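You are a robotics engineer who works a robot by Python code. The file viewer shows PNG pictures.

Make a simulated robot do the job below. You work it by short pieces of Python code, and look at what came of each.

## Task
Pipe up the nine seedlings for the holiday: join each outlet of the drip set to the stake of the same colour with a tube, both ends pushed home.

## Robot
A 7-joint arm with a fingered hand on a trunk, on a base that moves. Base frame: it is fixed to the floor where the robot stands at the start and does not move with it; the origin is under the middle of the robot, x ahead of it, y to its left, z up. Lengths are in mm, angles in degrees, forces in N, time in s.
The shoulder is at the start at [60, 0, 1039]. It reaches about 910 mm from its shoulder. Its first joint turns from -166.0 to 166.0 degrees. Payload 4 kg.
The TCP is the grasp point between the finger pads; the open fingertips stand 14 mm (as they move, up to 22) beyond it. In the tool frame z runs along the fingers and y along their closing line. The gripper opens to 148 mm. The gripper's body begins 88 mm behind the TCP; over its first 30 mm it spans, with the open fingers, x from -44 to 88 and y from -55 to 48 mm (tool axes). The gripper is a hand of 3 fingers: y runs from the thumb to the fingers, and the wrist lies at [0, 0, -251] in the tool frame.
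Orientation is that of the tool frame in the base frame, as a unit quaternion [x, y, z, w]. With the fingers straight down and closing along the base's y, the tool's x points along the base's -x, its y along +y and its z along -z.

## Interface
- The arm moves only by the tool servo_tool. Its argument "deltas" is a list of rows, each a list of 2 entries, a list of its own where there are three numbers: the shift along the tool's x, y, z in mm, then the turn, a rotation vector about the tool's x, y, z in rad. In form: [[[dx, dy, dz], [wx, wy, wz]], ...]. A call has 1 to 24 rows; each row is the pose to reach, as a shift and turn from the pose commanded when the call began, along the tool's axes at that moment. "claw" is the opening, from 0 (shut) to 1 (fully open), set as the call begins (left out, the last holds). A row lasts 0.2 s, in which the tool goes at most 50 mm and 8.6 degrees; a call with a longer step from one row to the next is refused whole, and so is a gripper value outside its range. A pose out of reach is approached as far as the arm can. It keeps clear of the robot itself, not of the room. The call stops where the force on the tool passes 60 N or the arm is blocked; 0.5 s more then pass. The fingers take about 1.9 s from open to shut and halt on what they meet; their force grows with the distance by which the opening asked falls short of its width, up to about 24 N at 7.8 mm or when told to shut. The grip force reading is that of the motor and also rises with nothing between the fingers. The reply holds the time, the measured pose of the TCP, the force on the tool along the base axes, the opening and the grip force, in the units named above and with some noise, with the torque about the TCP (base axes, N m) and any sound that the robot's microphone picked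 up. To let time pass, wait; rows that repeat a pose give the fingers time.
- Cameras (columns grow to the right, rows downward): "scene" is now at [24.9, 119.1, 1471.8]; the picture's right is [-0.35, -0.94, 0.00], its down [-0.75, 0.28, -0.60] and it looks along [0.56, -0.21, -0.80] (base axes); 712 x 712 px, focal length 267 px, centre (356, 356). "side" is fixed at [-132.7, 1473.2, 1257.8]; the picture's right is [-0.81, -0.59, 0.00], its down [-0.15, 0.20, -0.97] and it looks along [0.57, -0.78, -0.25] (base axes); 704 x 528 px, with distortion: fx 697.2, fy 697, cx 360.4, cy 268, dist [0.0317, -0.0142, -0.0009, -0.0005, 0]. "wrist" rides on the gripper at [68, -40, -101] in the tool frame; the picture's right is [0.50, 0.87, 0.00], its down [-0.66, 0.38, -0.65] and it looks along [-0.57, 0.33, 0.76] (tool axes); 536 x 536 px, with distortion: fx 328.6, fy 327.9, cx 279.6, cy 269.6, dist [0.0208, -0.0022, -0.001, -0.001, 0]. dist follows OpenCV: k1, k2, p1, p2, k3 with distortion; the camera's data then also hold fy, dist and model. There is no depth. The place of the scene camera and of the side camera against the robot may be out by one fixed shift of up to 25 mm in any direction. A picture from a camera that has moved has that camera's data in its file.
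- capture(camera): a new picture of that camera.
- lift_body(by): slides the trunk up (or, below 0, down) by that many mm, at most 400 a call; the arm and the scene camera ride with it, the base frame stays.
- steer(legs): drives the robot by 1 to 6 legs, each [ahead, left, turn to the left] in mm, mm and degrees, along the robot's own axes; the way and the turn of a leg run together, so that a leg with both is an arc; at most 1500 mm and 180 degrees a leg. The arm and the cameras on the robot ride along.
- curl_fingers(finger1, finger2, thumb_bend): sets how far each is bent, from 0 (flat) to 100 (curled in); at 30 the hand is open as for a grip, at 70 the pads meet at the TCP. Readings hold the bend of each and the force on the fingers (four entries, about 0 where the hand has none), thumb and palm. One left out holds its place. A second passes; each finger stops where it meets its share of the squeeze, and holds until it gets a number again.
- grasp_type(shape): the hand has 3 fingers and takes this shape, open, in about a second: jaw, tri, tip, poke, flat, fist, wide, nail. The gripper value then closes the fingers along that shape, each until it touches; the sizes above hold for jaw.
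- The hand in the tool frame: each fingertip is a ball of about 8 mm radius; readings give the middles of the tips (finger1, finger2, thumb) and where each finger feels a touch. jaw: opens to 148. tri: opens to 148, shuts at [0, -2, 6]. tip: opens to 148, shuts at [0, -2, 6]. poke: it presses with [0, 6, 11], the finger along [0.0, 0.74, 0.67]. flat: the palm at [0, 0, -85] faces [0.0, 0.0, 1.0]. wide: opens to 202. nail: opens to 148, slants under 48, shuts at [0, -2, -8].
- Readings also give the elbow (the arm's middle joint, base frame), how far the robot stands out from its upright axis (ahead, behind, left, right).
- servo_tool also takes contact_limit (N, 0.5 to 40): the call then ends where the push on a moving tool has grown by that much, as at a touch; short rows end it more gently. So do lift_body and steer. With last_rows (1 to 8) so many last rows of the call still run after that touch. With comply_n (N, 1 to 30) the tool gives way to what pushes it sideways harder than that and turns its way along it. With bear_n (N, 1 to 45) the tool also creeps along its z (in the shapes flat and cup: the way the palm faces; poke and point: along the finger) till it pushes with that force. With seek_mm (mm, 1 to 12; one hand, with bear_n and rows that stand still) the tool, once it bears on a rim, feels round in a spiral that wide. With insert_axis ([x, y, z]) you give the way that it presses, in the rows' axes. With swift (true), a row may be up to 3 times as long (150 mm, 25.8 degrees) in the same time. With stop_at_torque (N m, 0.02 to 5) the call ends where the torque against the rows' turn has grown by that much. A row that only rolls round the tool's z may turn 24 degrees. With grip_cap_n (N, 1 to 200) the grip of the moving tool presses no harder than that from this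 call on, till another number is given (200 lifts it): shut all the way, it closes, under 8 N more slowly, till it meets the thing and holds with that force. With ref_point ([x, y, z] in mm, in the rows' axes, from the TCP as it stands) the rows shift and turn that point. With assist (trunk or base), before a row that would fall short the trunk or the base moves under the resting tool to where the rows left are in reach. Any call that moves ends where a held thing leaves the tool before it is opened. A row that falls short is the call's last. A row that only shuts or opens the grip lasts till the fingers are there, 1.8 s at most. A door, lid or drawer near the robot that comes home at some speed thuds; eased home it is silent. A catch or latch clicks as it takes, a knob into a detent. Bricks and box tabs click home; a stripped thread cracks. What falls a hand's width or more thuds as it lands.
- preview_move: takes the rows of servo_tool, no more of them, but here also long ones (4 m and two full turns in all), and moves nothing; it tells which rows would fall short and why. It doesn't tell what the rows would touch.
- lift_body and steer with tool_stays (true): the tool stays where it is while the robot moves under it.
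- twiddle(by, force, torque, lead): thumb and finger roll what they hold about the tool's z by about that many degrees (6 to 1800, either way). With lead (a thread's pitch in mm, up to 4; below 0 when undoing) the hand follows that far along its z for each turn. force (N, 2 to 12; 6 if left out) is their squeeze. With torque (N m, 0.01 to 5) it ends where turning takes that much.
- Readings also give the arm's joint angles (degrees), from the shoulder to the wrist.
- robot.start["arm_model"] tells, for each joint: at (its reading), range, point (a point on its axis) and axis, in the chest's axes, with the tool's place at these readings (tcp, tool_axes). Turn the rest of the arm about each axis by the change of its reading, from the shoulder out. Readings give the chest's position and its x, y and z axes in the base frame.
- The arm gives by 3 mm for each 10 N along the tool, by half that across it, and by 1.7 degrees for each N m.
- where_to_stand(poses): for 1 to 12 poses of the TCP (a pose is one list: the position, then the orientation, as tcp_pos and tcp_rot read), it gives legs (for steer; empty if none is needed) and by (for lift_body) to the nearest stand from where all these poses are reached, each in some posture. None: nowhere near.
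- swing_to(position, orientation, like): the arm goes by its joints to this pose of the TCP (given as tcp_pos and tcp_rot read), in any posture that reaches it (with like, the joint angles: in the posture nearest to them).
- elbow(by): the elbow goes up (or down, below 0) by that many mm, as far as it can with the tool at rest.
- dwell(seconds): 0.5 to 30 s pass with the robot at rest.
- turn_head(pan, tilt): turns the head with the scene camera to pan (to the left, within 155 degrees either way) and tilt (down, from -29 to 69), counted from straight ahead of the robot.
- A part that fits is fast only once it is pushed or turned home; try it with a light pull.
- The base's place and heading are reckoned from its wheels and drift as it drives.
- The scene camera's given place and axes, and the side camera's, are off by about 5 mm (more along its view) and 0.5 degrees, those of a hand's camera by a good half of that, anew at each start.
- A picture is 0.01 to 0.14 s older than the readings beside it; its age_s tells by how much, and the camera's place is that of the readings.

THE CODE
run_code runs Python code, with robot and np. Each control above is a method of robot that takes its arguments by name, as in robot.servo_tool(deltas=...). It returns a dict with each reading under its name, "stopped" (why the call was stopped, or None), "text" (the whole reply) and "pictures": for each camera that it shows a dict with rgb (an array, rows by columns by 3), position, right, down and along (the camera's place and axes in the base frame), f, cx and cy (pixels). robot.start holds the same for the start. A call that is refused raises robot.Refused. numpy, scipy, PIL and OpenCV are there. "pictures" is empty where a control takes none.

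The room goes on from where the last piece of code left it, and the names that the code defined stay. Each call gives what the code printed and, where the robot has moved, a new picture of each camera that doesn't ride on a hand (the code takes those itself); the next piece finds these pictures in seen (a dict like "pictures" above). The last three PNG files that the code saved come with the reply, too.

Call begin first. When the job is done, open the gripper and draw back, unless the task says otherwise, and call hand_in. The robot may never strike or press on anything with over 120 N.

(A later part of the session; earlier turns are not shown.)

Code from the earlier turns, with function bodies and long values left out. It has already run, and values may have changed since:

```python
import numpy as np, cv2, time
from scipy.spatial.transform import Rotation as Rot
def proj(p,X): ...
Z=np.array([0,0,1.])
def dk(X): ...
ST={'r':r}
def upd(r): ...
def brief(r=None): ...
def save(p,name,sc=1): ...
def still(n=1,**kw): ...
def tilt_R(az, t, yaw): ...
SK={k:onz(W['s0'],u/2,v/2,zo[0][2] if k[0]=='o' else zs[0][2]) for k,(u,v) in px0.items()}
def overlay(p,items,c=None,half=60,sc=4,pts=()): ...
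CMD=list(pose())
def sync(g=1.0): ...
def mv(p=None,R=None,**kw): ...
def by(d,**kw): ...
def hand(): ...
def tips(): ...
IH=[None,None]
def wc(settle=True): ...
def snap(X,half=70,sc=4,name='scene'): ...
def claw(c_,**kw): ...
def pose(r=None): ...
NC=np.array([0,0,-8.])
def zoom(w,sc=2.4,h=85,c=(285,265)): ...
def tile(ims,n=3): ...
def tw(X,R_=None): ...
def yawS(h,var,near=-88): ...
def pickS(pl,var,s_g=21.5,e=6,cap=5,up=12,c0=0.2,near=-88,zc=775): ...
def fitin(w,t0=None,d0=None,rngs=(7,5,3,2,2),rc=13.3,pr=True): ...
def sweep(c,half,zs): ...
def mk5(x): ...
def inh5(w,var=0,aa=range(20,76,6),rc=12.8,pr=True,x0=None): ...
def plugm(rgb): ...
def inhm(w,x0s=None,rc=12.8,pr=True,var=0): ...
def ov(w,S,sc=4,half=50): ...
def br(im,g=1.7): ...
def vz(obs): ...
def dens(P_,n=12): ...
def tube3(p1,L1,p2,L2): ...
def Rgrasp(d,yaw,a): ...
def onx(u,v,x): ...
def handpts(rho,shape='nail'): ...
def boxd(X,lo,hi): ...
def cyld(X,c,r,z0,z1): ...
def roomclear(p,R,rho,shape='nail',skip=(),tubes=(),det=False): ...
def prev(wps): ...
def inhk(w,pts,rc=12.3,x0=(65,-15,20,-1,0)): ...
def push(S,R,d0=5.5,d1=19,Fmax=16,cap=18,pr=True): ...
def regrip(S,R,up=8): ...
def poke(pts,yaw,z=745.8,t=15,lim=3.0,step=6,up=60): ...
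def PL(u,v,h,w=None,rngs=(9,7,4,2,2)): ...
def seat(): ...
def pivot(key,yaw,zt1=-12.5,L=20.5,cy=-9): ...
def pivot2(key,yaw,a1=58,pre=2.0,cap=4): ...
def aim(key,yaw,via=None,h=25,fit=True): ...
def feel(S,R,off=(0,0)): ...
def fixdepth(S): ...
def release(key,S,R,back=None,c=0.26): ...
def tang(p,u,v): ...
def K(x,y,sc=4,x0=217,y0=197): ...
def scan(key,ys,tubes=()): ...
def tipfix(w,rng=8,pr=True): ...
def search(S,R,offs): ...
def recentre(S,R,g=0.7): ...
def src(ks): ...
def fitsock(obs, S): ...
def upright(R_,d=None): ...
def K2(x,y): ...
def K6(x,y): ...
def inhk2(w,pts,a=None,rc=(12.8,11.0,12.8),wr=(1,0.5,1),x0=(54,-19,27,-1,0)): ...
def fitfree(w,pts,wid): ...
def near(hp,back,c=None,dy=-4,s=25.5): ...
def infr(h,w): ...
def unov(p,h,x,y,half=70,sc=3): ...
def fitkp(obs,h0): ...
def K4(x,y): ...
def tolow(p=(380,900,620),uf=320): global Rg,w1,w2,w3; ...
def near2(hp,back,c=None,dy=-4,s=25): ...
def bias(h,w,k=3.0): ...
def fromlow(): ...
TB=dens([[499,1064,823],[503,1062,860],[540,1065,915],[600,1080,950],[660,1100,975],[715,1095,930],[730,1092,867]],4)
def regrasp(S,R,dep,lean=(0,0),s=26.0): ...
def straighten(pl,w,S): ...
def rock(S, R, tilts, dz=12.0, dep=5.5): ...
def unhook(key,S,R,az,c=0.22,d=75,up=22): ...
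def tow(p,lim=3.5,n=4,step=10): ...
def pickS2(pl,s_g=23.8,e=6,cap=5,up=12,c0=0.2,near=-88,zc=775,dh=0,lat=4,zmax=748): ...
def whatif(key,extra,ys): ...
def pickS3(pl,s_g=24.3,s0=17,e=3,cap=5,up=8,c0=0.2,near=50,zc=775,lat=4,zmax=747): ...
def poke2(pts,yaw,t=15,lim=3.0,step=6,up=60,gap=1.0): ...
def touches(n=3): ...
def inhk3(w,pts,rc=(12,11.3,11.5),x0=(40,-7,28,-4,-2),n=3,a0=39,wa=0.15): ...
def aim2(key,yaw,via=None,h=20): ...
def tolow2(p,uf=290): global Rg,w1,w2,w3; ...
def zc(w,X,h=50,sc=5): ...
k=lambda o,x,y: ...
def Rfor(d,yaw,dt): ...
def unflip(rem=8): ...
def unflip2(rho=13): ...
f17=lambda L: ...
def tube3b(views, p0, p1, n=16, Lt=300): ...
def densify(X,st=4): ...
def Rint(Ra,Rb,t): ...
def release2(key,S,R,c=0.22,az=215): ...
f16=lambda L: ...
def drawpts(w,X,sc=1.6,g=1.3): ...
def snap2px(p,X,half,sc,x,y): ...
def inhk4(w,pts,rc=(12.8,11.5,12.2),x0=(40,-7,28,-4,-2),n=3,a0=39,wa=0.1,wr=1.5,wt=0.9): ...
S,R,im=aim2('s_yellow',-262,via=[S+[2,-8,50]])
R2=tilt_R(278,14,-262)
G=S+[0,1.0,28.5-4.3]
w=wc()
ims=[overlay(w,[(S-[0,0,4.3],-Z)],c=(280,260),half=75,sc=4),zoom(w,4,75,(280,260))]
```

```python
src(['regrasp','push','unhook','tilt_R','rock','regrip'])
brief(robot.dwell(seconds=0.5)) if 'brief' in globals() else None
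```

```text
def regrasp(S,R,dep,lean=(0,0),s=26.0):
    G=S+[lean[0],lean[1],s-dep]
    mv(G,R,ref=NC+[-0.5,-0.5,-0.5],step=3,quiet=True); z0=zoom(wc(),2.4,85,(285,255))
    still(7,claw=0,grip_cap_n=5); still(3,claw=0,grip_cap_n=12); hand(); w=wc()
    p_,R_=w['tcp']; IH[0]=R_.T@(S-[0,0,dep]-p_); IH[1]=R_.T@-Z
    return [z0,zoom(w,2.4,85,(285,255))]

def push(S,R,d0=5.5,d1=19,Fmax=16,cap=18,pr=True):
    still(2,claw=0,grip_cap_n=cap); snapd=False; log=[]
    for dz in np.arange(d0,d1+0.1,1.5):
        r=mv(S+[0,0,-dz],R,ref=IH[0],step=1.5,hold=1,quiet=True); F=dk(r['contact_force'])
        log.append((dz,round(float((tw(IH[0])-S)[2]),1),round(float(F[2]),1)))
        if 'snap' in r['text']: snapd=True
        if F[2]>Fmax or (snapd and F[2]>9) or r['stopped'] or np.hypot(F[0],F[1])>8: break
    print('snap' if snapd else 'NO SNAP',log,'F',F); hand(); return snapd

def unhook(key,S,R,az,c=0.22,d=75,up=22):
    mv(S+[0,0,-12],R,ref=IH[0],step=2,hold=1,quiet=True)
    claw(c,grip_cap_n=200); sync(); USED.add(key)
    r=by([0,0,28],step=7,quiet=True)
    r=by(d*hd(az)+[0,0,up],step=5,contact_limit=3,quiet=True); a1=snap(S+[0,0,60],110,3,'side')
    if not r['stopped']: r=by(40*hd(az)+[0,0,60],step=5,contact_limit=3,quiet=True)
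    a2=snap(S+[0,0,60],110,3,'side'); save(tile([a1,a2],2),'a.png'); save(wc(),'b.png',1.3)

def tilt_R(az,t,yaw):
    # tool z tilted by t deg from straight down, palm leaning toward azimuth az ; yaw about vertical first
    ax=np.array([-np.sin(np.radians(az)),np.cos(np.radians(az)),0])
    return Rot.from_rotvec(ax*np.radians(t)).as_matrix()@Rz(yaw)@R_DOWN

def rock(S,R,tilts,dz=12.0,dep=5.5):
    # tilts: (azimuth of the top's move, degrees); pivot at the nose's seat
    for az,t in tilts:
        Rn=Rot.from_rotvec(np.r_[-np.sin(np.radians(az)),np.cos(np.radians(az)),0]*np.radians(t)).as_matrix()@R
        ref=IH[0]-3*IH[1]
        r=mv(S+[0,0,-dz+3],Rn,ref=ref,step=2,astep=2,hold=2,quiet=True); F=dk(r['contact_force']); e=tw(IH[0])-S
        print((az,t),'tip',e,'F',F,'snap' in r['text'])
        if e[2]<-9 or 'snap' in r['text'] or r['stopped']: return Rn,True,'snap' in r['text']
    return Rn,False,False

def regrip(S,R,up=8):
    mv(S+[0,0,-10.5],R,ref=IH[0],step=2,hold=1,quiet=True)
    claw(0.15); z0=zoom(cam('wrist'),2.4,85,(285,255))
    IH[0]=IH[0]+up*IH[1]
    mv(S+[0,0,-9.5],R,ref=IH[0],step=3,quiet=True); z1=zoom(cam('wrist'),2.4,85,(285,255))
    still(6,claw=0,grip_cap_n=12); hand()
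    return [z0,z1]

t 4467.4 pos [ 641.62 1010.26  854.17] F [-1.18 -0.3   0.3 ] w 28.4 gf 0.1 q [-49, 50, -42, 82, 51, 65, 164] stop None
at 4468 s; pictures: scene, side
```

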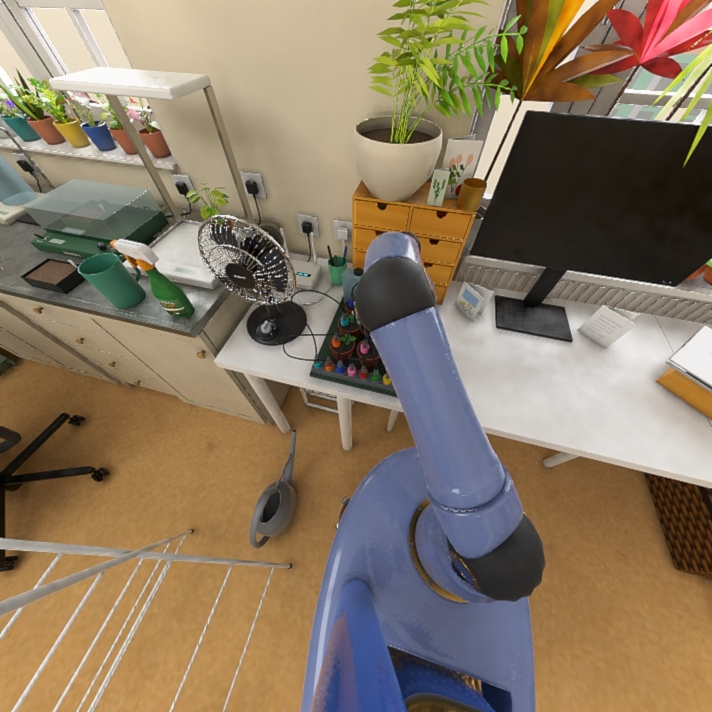

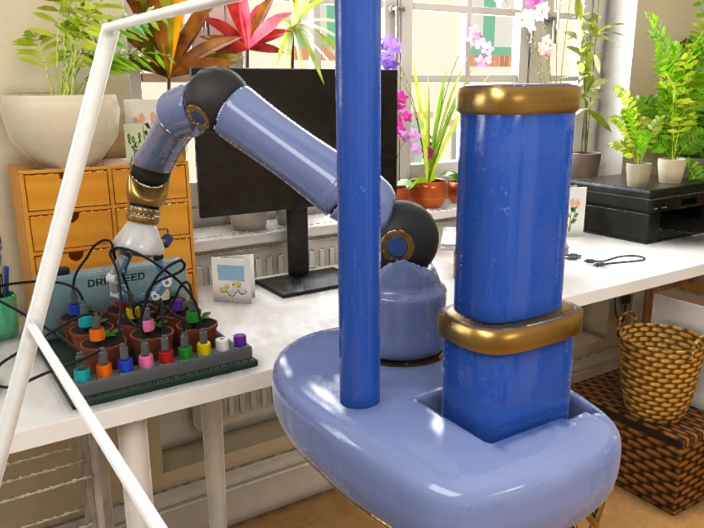

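```python
w=wc(); S=SK['s_yellow']
save(br(zoom(w,3,95,(285,255)),1.5),'a.png'); save(w,'b.png',1.3)
print(pose()); hand(); print(S, NC, IH)
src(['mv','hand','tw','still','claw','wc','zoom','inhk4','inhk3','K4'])
```

```text
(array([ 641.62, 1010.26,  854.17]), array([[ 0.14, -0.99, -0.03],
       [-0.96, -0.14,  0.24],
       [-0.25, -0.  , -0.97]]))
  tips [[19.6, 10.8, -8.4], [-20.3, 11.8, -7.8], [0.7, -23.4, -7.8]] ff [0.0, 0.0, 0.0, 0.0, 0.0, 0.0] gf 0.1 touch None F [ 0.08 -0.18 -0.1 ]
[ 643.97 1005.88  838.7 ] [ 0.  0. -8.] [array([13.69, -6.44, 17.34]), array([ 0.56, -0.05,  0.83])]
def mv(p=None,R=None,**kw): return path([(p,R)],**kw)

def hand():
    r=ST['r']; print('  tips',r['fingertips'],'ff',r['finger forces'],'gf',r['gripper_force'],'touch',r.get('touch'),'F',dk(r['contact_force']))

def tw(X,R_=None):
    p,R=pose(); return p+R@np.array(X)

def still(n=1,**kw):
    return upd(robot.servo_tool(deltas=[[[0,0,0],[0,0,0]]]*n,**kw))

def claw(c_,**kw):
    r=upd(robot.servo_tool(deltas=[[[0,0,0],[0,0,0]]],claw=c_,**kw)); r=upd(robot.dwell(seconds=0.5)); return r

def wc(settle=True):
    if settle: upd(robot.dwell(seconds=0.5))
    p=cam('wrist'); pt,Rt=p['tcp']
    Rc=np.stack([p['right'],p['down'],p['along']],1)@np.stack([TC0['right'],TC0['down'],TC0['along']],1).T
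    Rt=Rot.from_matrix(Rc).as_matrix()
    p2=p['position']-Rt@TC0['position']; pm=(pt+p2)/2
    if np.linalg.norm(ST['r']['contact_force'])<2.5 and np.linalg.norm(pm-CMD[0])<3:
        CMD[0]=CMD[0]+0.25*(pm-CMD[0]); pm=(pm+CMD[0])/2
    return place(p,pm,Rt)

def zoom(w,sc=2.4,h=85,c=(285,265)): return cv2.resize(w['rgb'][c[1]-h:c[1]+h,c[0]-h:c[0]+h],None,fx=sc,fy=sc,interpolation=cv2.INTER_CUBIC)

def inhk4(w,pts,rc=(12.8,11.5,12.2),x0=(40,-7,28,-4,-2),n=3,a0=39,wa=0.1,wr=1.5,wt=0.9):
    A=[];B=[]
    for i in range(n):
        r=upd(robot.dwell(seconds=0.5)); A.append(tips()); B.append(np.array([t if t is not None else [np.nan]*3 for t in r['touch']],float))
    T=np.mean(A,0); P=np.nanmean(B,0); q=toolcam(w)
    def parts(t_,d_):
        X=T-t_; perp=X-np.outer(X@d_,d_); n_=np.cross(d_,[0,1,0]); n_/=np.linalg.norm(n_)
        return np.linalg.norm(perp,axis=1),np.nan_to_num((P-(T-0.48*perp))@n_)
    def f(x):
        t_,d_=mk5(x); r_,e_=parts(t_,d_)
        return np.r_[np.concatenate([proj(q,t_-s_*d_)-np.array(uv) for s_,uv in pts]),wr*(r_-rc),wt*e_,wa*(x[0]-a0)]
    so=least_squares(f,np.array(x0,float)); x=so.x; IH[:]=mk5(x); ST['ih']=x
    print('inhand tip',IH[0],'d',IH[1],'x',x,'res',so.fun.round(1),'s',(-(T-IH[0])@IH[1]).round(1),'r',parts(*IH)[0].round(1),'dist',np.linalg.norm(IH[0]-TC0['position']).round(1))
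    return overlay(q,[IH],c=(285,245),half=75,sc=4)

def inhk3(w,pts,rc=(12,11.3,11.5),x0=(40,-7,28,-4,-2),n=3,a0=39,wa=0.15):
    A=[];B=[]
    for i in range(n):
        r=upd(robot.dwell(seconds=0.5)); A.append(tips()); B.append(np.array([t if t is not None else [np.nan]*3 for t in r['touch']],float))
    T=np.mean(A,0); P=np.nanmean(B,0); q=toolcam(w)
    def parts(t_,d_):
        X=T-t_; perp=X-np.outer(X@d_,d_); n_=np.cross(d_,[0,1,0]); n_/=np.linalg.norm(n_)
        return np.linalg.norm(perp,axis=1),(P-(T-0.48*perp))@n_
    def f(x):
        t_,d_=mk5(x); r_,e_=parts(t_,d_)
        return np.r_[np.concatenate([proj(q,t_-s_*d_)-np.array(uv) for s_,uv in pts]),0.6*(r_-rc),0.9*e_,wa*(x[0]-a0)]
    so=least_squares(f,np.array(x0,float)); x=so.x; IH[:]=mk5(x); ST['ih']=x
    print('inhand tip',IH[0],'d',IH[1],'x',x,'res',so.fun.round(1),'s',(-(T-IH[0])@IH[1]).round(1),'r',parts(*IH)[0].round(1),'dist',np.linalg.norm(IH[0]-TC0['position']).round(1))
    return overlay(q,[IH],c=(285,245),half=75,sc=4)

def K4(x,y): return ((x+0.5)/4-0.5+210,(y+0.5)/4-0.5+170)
at 4473 s; pictures: scene, side, a.png, b.png
```

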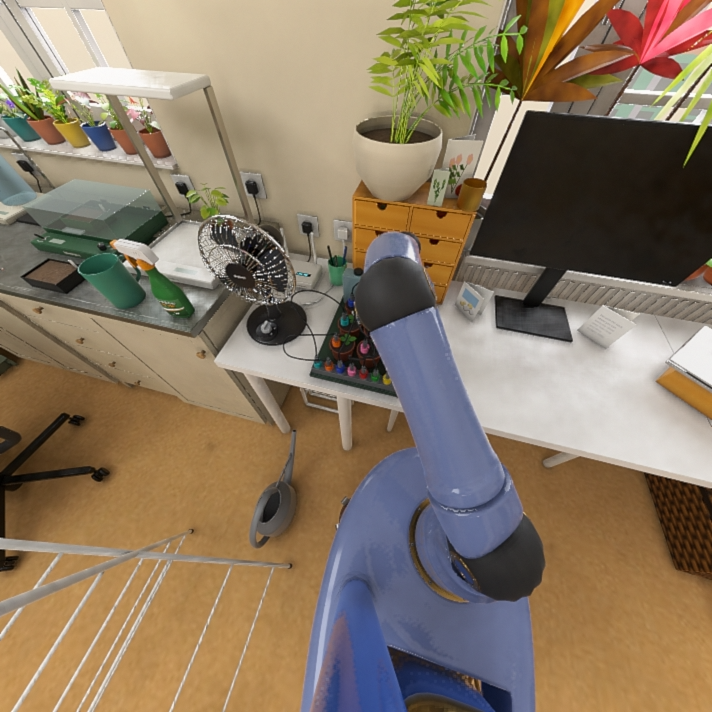

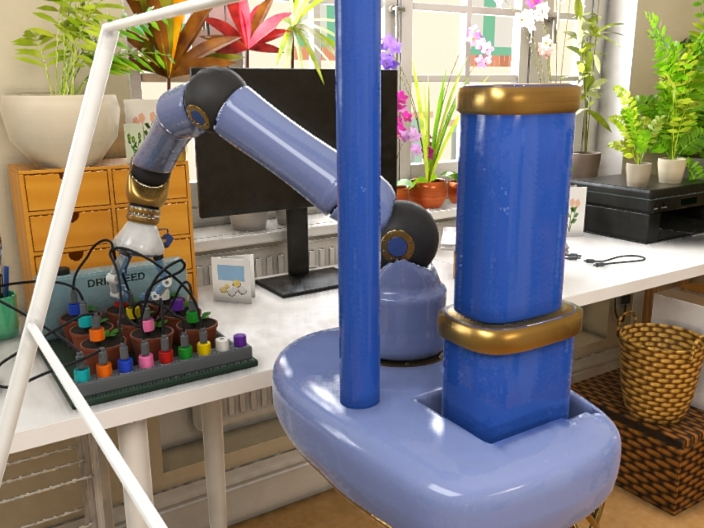

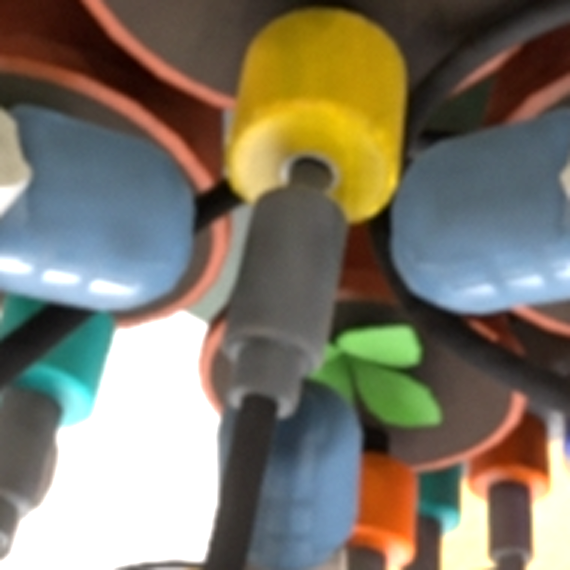

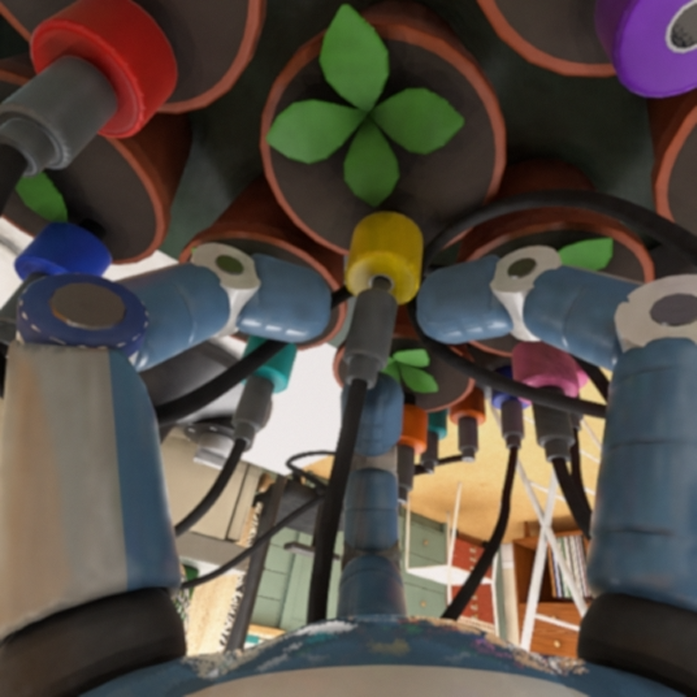

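```python
q=w
for nm,X in [('S',S),('S+24',S+[0,0,24.2]),('NC',tw(NC)),('S+28.5',S+[0,0,28.5]),('+v3',S+[0,3,28.5]),('+u3',S+[3,0,28.5])]:
    print(nm,(np.array(proj(q,X))-[190,160])*3)
zs=regrasp(S,R2,3.8,lean=(1.5,2),s=27)
save(tile([br(z,1.6) for z in zs],2),'a.png'); print(IH)
```

```text
S [308.2  168.73]
S+24 [287.12 308.62]
NC [289.05 318.36]
S+28.5 [282.84 337.02]
+v3 [267.57 347.01]
+u3 [262.88 325.76]
  tips [[11.7, 7.3, -7.6], [-10.3, 7.2, -7.6], [-0.3, -10.8, -7.6]] ff [11.5, 10.7, 0.0, 0.1, 10.5, 0.0] gf 11.8 touch [[7.9, 3.9, -0.8], [-5.6, 3.9, -9.1], [0.5, -5.4, -8.4]] F [-0.56 -2.21 -0.7 ]
[array([ 7.31, -0.44, 16.24]), array([0.24, 0.  , 0.97])]
at 4483 s; pictures: scene, side, a.png
```

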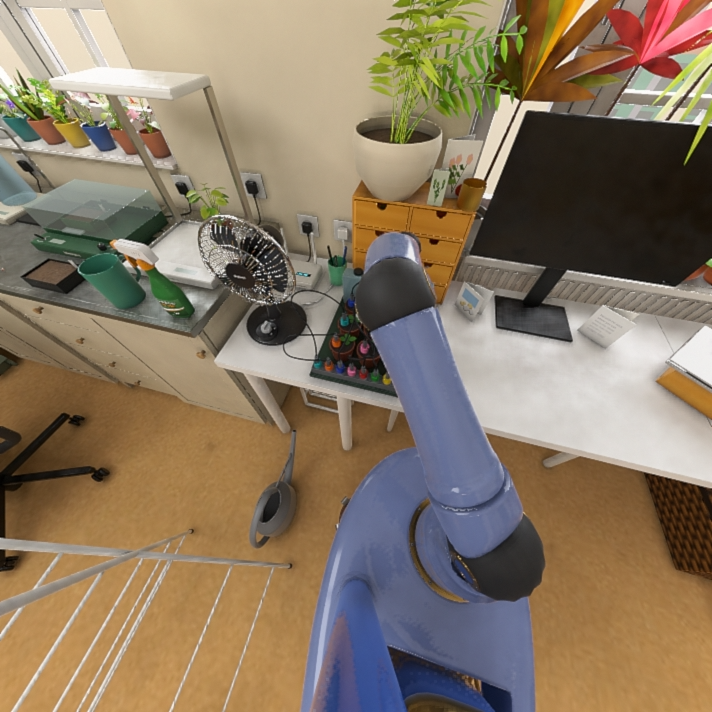

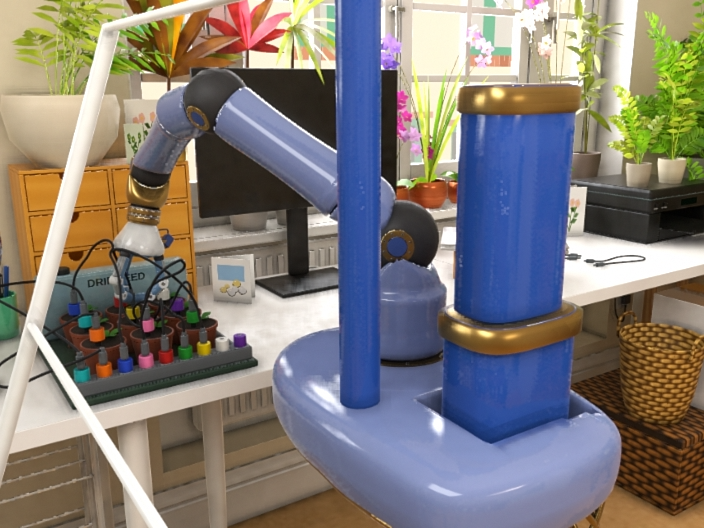

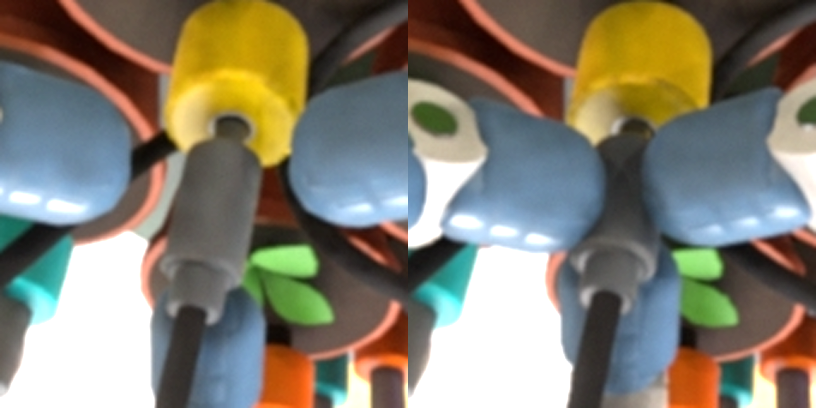

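```python
T=tips(); 
def circ(T):
    A=2*(T[1:,:2]-T[0,:2]); b=(T[1:,:2]**2).sum(1)-(T[0,:2]**2).sum(); c=np.linalg.solve(A,b); return np.r_[c,T[:,2].mean()],np.linalg.norm(T[0,:2]-c)
c_,r_=circ(T); print(c_,r_)
g=tw(c_); print(g-S)
ax=g-(S-[0,0,3.8]); ax/=np.linalg.norm(ax); print(ax)
rv=np.cross(ax,Z); R3=Rot.from_rotvec(rv*0.9).as_matrix()@pose()[1]
IH[1]=-pose()[1].T@ax
r=mv(S+[0,0,-4.0],R3,ref=IH[0],step=1,astep=1.5,hold=2,quiet=True); hand(); print(tw(IH[0])-S, tw(c_)-S)
save(br(zoom(wc(),3,85,(285,255)),1.6),'a.png')
```

```text
[ 0.73  1.55 -7.6 ] 12.39027928591915
[-2.59  1.71 20.77]
[-0.1   0.07  0.99]
  tips [[12.1, 6.3, -7.8], [-10.3, 7.2, -7.6], [-0.3, -10.8, -7.6]] ff [12.3, 10.6, 0.1, 0.0, 11.9, 0.0] gf 12.2 touch [[8.0, 4.0, -1.4], [-4.8, 4.3, -8.7], [1.0, -6.1, -6.9]] F [ 0.18 -4.62  0.9 ]
[-1.37 -0.52 -4.5 ] [-0.99 -1.71 20.27]
at 4485 s; pictures: scene, side, a.png
```

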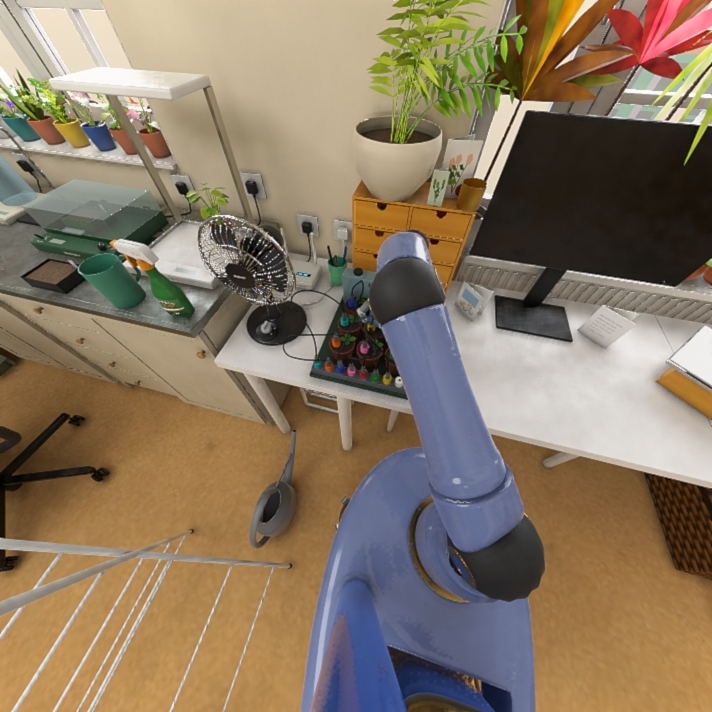

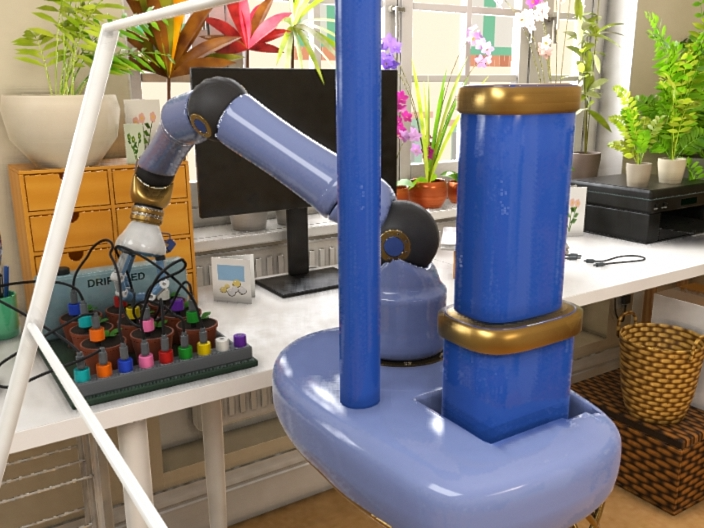

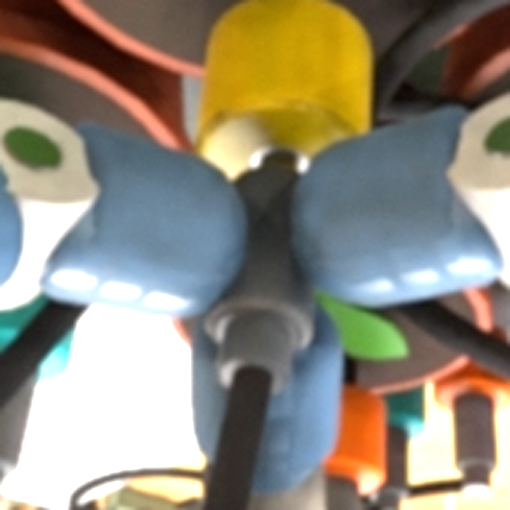

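```python
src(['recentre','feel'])
for i in range(4):
    r=upd(robot.dwell(seconds=0.5)); F=dk(r['contact_force']); print(F, tw(c_)-S)
    if np.hypot(F[0],F[1])<1.3: break
    by([0.22*F[0],0.22*F[1],0],step=1,hold=1,quiet=True)
hand(); save(br(zoom(wc(),3,85,(285,255)),1.6),'a.png'); print(CMD[0]+CMD[1]@IH[0]-S)
```

```text
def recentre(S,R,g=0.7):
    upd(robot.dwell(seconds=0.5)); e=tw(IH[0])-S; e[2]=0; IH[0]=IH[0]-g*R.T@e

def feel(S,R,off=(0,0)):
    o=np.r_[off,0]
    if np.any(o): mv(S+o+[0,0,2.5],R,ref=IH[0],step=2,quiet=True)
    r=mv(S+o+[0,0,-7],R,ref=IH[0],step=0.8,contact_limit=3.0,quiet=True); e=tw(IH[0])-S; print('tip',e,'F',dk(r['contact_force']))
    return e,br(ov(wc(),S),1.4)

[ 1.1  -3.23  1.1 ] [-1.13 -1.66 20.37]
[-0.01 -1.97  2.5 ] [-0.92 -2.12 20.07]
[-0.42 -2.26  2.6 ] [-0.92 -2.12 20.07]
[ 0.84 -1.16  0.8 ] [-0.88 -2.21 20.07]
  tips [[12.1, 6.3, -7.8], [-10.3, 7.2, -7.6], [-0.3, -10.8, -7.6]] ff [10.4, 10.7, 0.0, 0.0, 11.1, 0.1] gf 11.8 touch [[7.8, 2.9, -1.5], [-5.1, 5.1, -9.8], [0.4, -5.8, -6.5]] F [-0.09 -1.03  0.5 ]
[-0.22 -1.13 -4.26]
at 4490 s; pictures: scene, side, a.png
```

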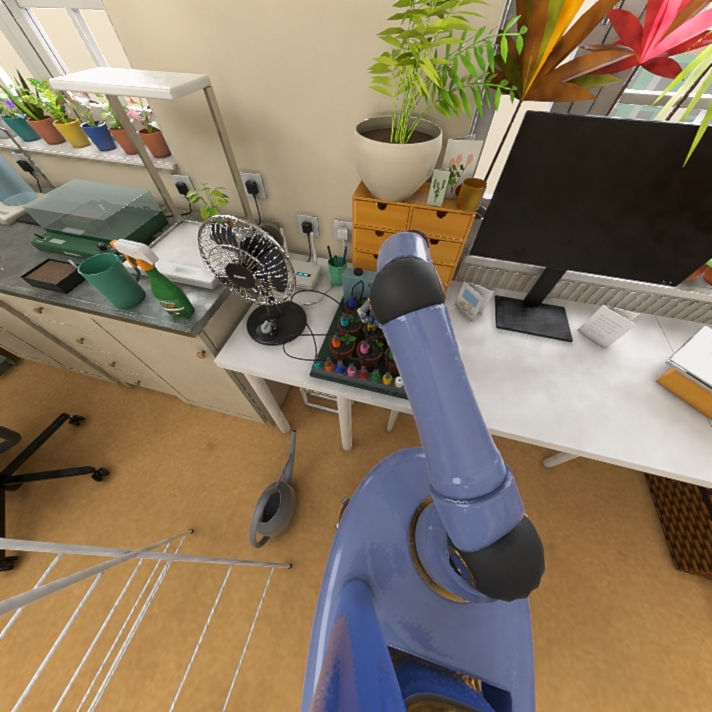

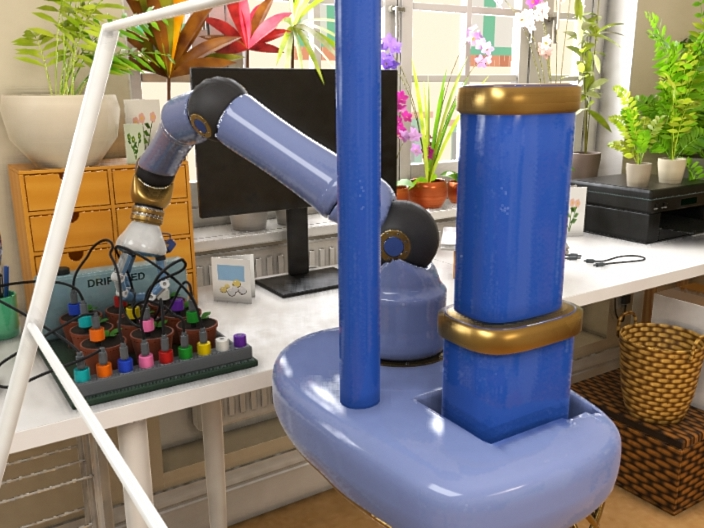

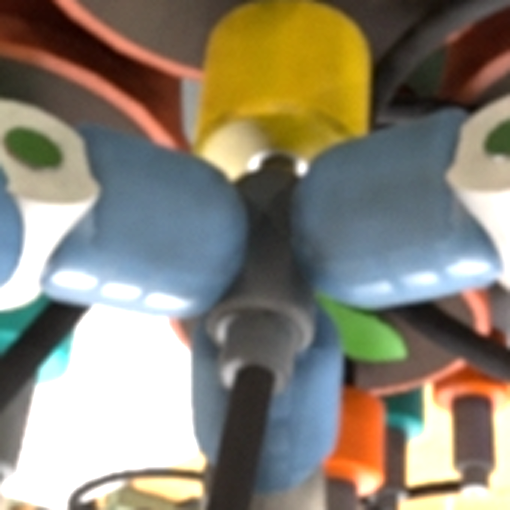

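```python
R3=CMD[1].copy(); IH[0]=R3.T@(S+[0,0,-4.26]-CMD[0])
ok=push(S,R3,d0=5.5,d1=17.5,Fmax=16,cap=14)
save(br(zoom(wc(),3,85,(285,255)),1.6),'a.png')
```

```text
NO SNAP [(5.5, -4.3, 4.7), (7.0, -4.5, 7.1), (8.5, -4.8, 9.8), (10.0, -4.3, 11.3), (11.5, -4.8, 16.3)] F [ 0.15 -0.59 16.3 ]
  tips [[11.0, 6.9, -7.7], [-10.1, 6.7, -9.1], [0.3, -10.8, -9.4]] ff [15.7, 17.2, 0.0, 0.1, 16.7, 0.0] gf 13.5 touch [[8.0, 4.5, -2.7], [-4.4, 5.4, -9.3], [0.8, -6.4, -5.5]] F [ 0.15 -0.59 16.3 ]
at 4493 s; pictures: scene, side, a.png
```

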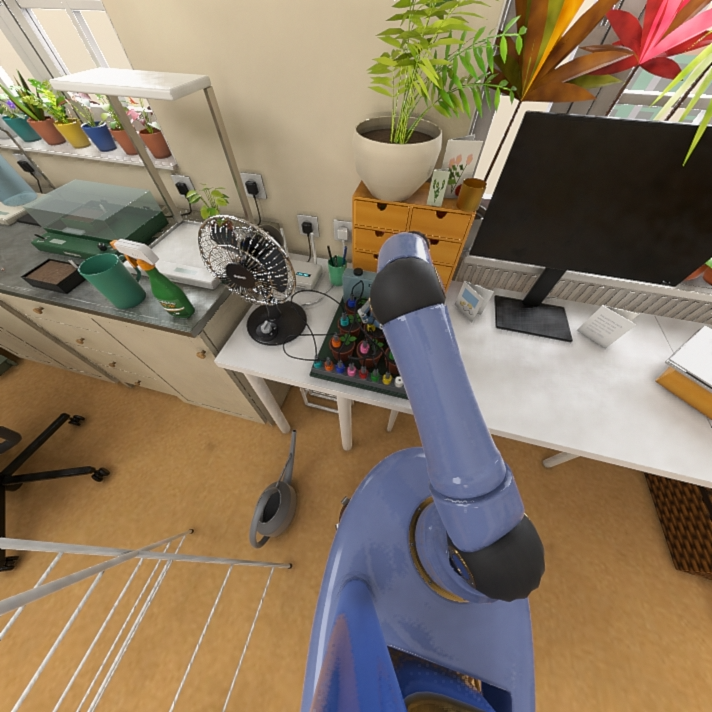

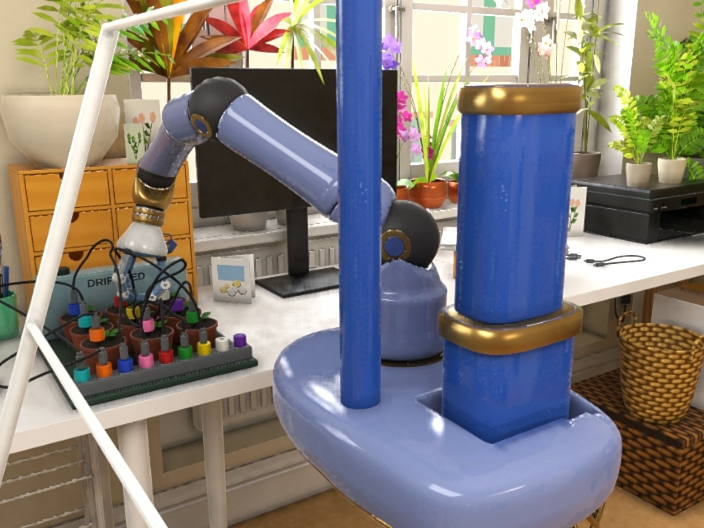

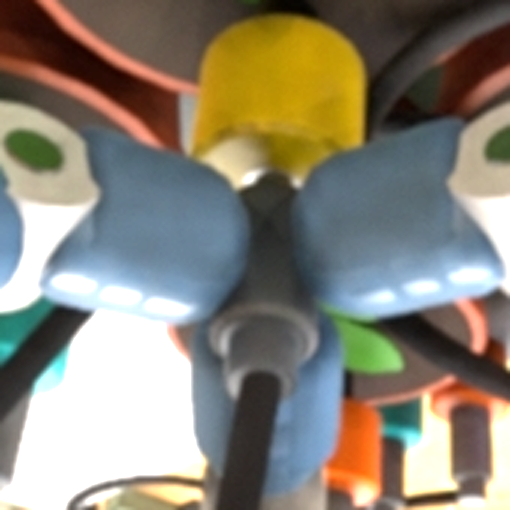

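```python
Rn,ok,sn=rock(S,R3,[(90,3),(90,6),(180,4),(270,4),(0,4),(90,4)],dz=11.0); print(ok,sn); hand()
save(br(zoom(wc(),3,85,(285,255)),1.6),'a.png'); brief(ST['r'])
```

```text
(90, 3) tip [ 0.36 -0.78 -5.64] F [ 2.03 -0.64 14.3 ] False
(90, 6) tip [-0.68 -1.54 -3.63] F [ 1.19 -3.95 11.6 ] False
(180, 4) tip [ 1.02 -0.37 -8.  ] F [ 1.16  0.84 13.2 ] False
(270, 4) tip [-0.25  0.27 -6.32] F [-0.8   1.07 11.7 ] False
(0, 4) tip [-0.12  0.21 -7.23] F [-0.62 -0.82 11.7 ] False
(90, 4) tip [ 0.26 -1.52 -6.8 ] F [ 0.86 -2.46  9.2 ] False
False False
  tips [[10.9, 6.8, -7.8], [-10.1, 5.7, -8.7], [0.7, -11.6, -10.1]] ff [13.8, 15.8, 0.1, 0.0, 15.0, 0.1] gf 14.0 touch [[5.8, 4.8, -2.6], [-5.3, 5.0, -10.1], [1.4, -6.3, -5.8]] F [ 0.86 -2.46  9.2 ]
t 4500.2 pos [ 644.84 1006.43  849.47] F [ 0.03 -2.06 10.2 ] w 9.5 gf 13.7 q [-44, 54, -41, 75, 50, 72, 168] stop None
at 4500 s; pictures: scene, side, a.png
```

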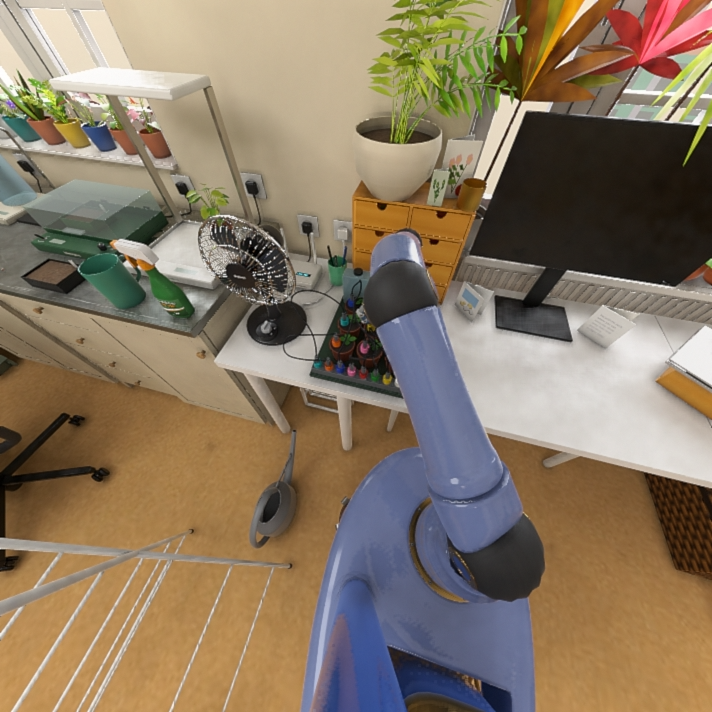

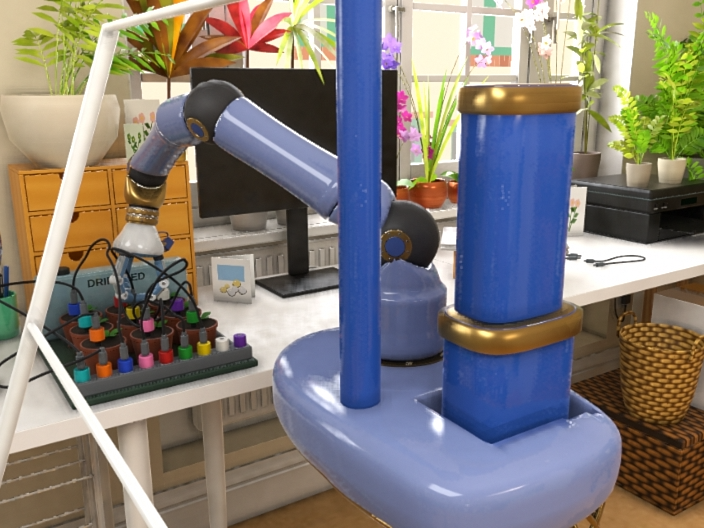

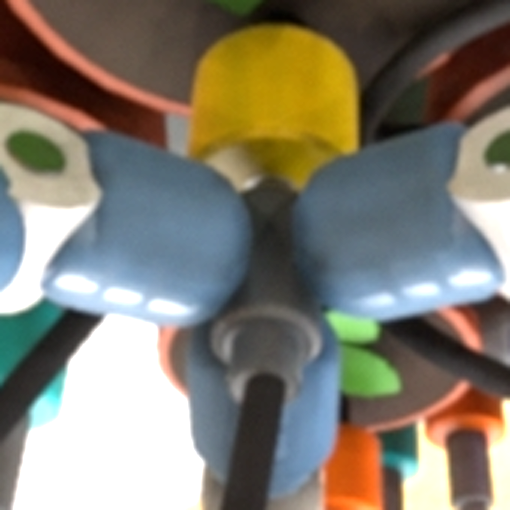

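```python
R4=Rot.from_rotvec(np.r_[-np.sin(np.radians(200)),np.cos(np.radians(200)),0]*np.radians(2)).as_matrix()@R3
ok=push(S,R4,d0=11,d1=18.5,Fmax=19,cap=16)
save(br(zoom(wc(),3,85,(285,255)),1.6),'a.png'); brief(ST['r'])
```

```text
NO SNAP [(11.0, -7.1, 9.1), (12.5, -7.4, 12.8), (14.0, -8.2, 14.8), (15.5, -8.5, 18.7), (17.0, -8.7, 23.0)] F [-0.04 -1.65 23.  ]
  tips [[9.9, 7.0, -9.2], [-10.8, 6.0, -9.2], [0.2, -10.9, -10.2]] ff [19.4, 19.9, 0.0, 0.1, 19.6, 0.0] gf 16.0 touch [[5.4, 4.5, -3.2], [-5.9, 4.0, -8.4], [-0.5, -6.3, -6.0]] F [-0.04 -1.65 23.  ]
t 4504.1 pos [ 643.57 1005.32  847.67] F [ 0.06 -2.38 22.4 ] w 10.4 gf 15.6 q [-44, 52, -40, 80, 54, 68, 162] stop None
at 4504 s; pictures: scene, side, a.png
```

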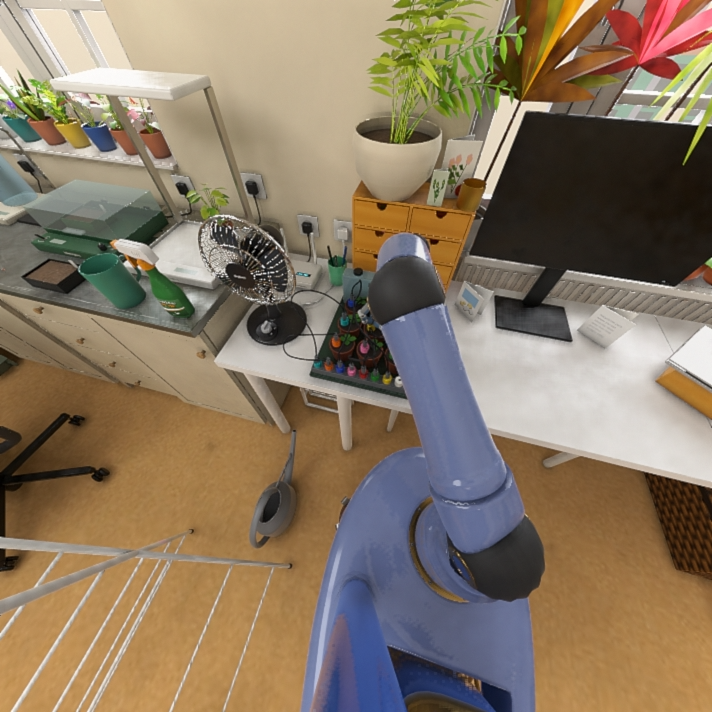

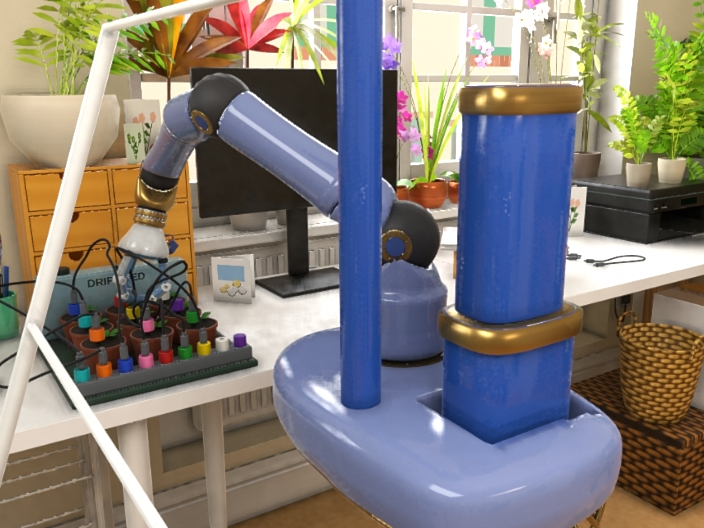

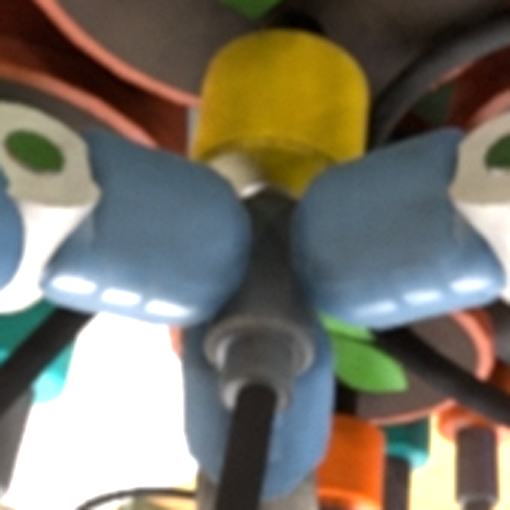

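```python
r=mv(S+[0,0,-9],R4,ref=IH[0],step=2,hold=1,quiet=True); print(r['text'][-300:])
r=claw(0.2,grip_cap_n=200); print('snap' in r['text']); sync()
w1=wc(); z1=br(zoom(w1,4,70,(285,255)),1.6)
save(z1,'a.png'); hand()
for nm,X in [('S',S),('S+5',S+[0,0,5]),('S+26.5',S+[0,0,26.5]),('+v3',S+[0,3,26.5]),('+u3',S+[3,0,26.5])]:
    print(nm,(np.array(proj(w1,X))-[215,185])*4)
```

```text
[10.0, -360.0]
trunk travel left (down, up): [-462.0, 128.0]
robot x, y, heading: [346.4, 646.9, -23.9]
stands out: [634.0, 324.0, 341.0, 290.0]
chest position: [345.6, 646.0, 1026.7]
chest axes: [[0.9152, -0.4029, 0.0004], [0.4029, 0.9152, 0.0002], [-0.0004, 0.0, 1.0]]
head pan, tilt: [14.9, 55.1]
False
  tips [[18.6, 12.2, -8.2], [-19.9, 10.6, -7.7], [-0.6, -23.3, -9.1]] ff [0.0, 0.0, 0.0, 0.1, 0.1, 0.0] gf 0.2 touch None F [-0.57 -0.69  1.  ]
S [301.54 191.78]
S+5 [296.31 231.43]
S+26.5 [271.29 420.93]
+v3 [252.02 430.74]
+u3 [245.05 408.99]
at 4510 s; pictures: scene, side, a.png
```

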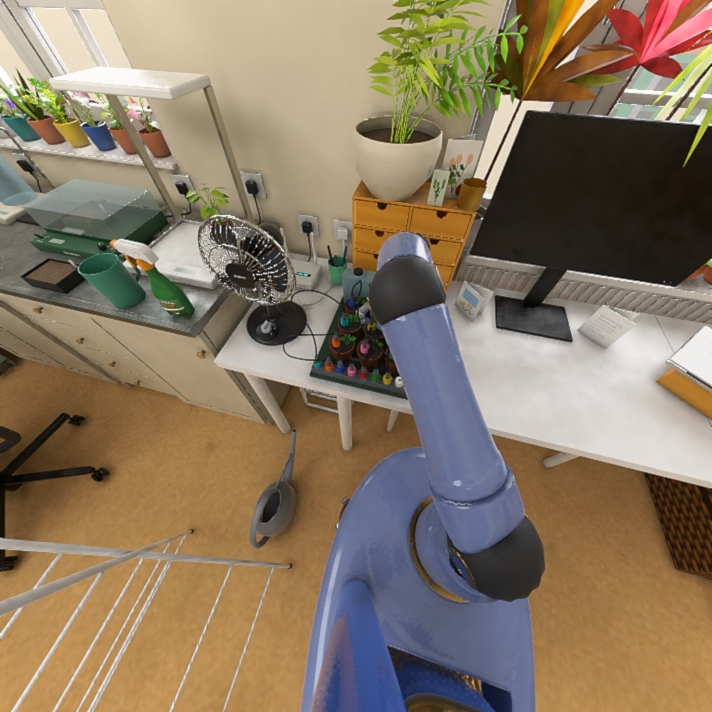

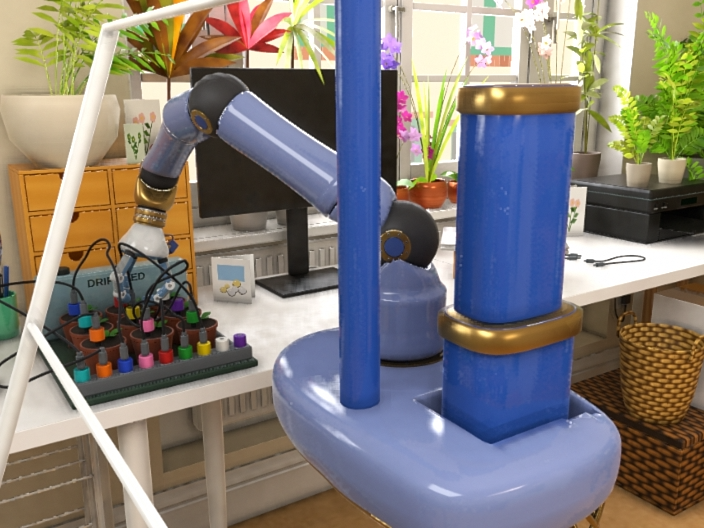

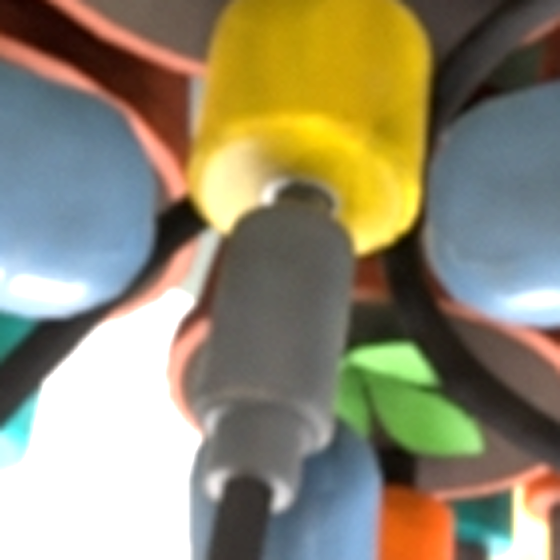

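```python
def Kz(x,y): return ((x+0.5)/4-0.5+215,(y+0.5)/4-0.5+185)
R5=tilt_R(303,14,-237)
G=S+[0.5,0.7,22]
r=mv(G,R5,ref=NC,step=2,astep=3,contact_limit=3,quiet=True); brief(r)
w2=wc(); z2=br(zoom(w2,4,70,(285,255)),1.6)
save(z2,'a.png'); save(w2,'b.png',1.3); hand()
for nm,X in [('S',S),('S+5',S+[0,0,5]),('S+26.5',S+[0,0,26.5]),('+v3',S+[0,3,26.5]),('+u3',S+[3,0,26.5])]:
    print(nm,(np.array(proj(w2,X))-[215,185])*4)
```

```text
t 4516.0 pos [ 642.06 1010.01  849.47] F [ 0.34 -0.29 -1.7 ] w 29.6 gf 0.1 q [-43, 53, -38, 74, 46, 72, 145] stop None 
  tips [[18.6, 12.2, -8.2], [-19.9, 10.6, -7.7], [0.4, -23.1, -8.8]] ff [0.1, 0.0, 0.0, 0.1, 0.0, 0.0] gf 0.2 touch None F [ 0.22 -1.   -1.7 ]
S [324.58 165.75]
S+5 [319.58 202.25]
S+26.5 [295.22 379.94]
+v3 [265.51 385.63]
+u3 [280.06 361.  ]
at 4518 s; pictures: scene, side, a.png, b.png
```

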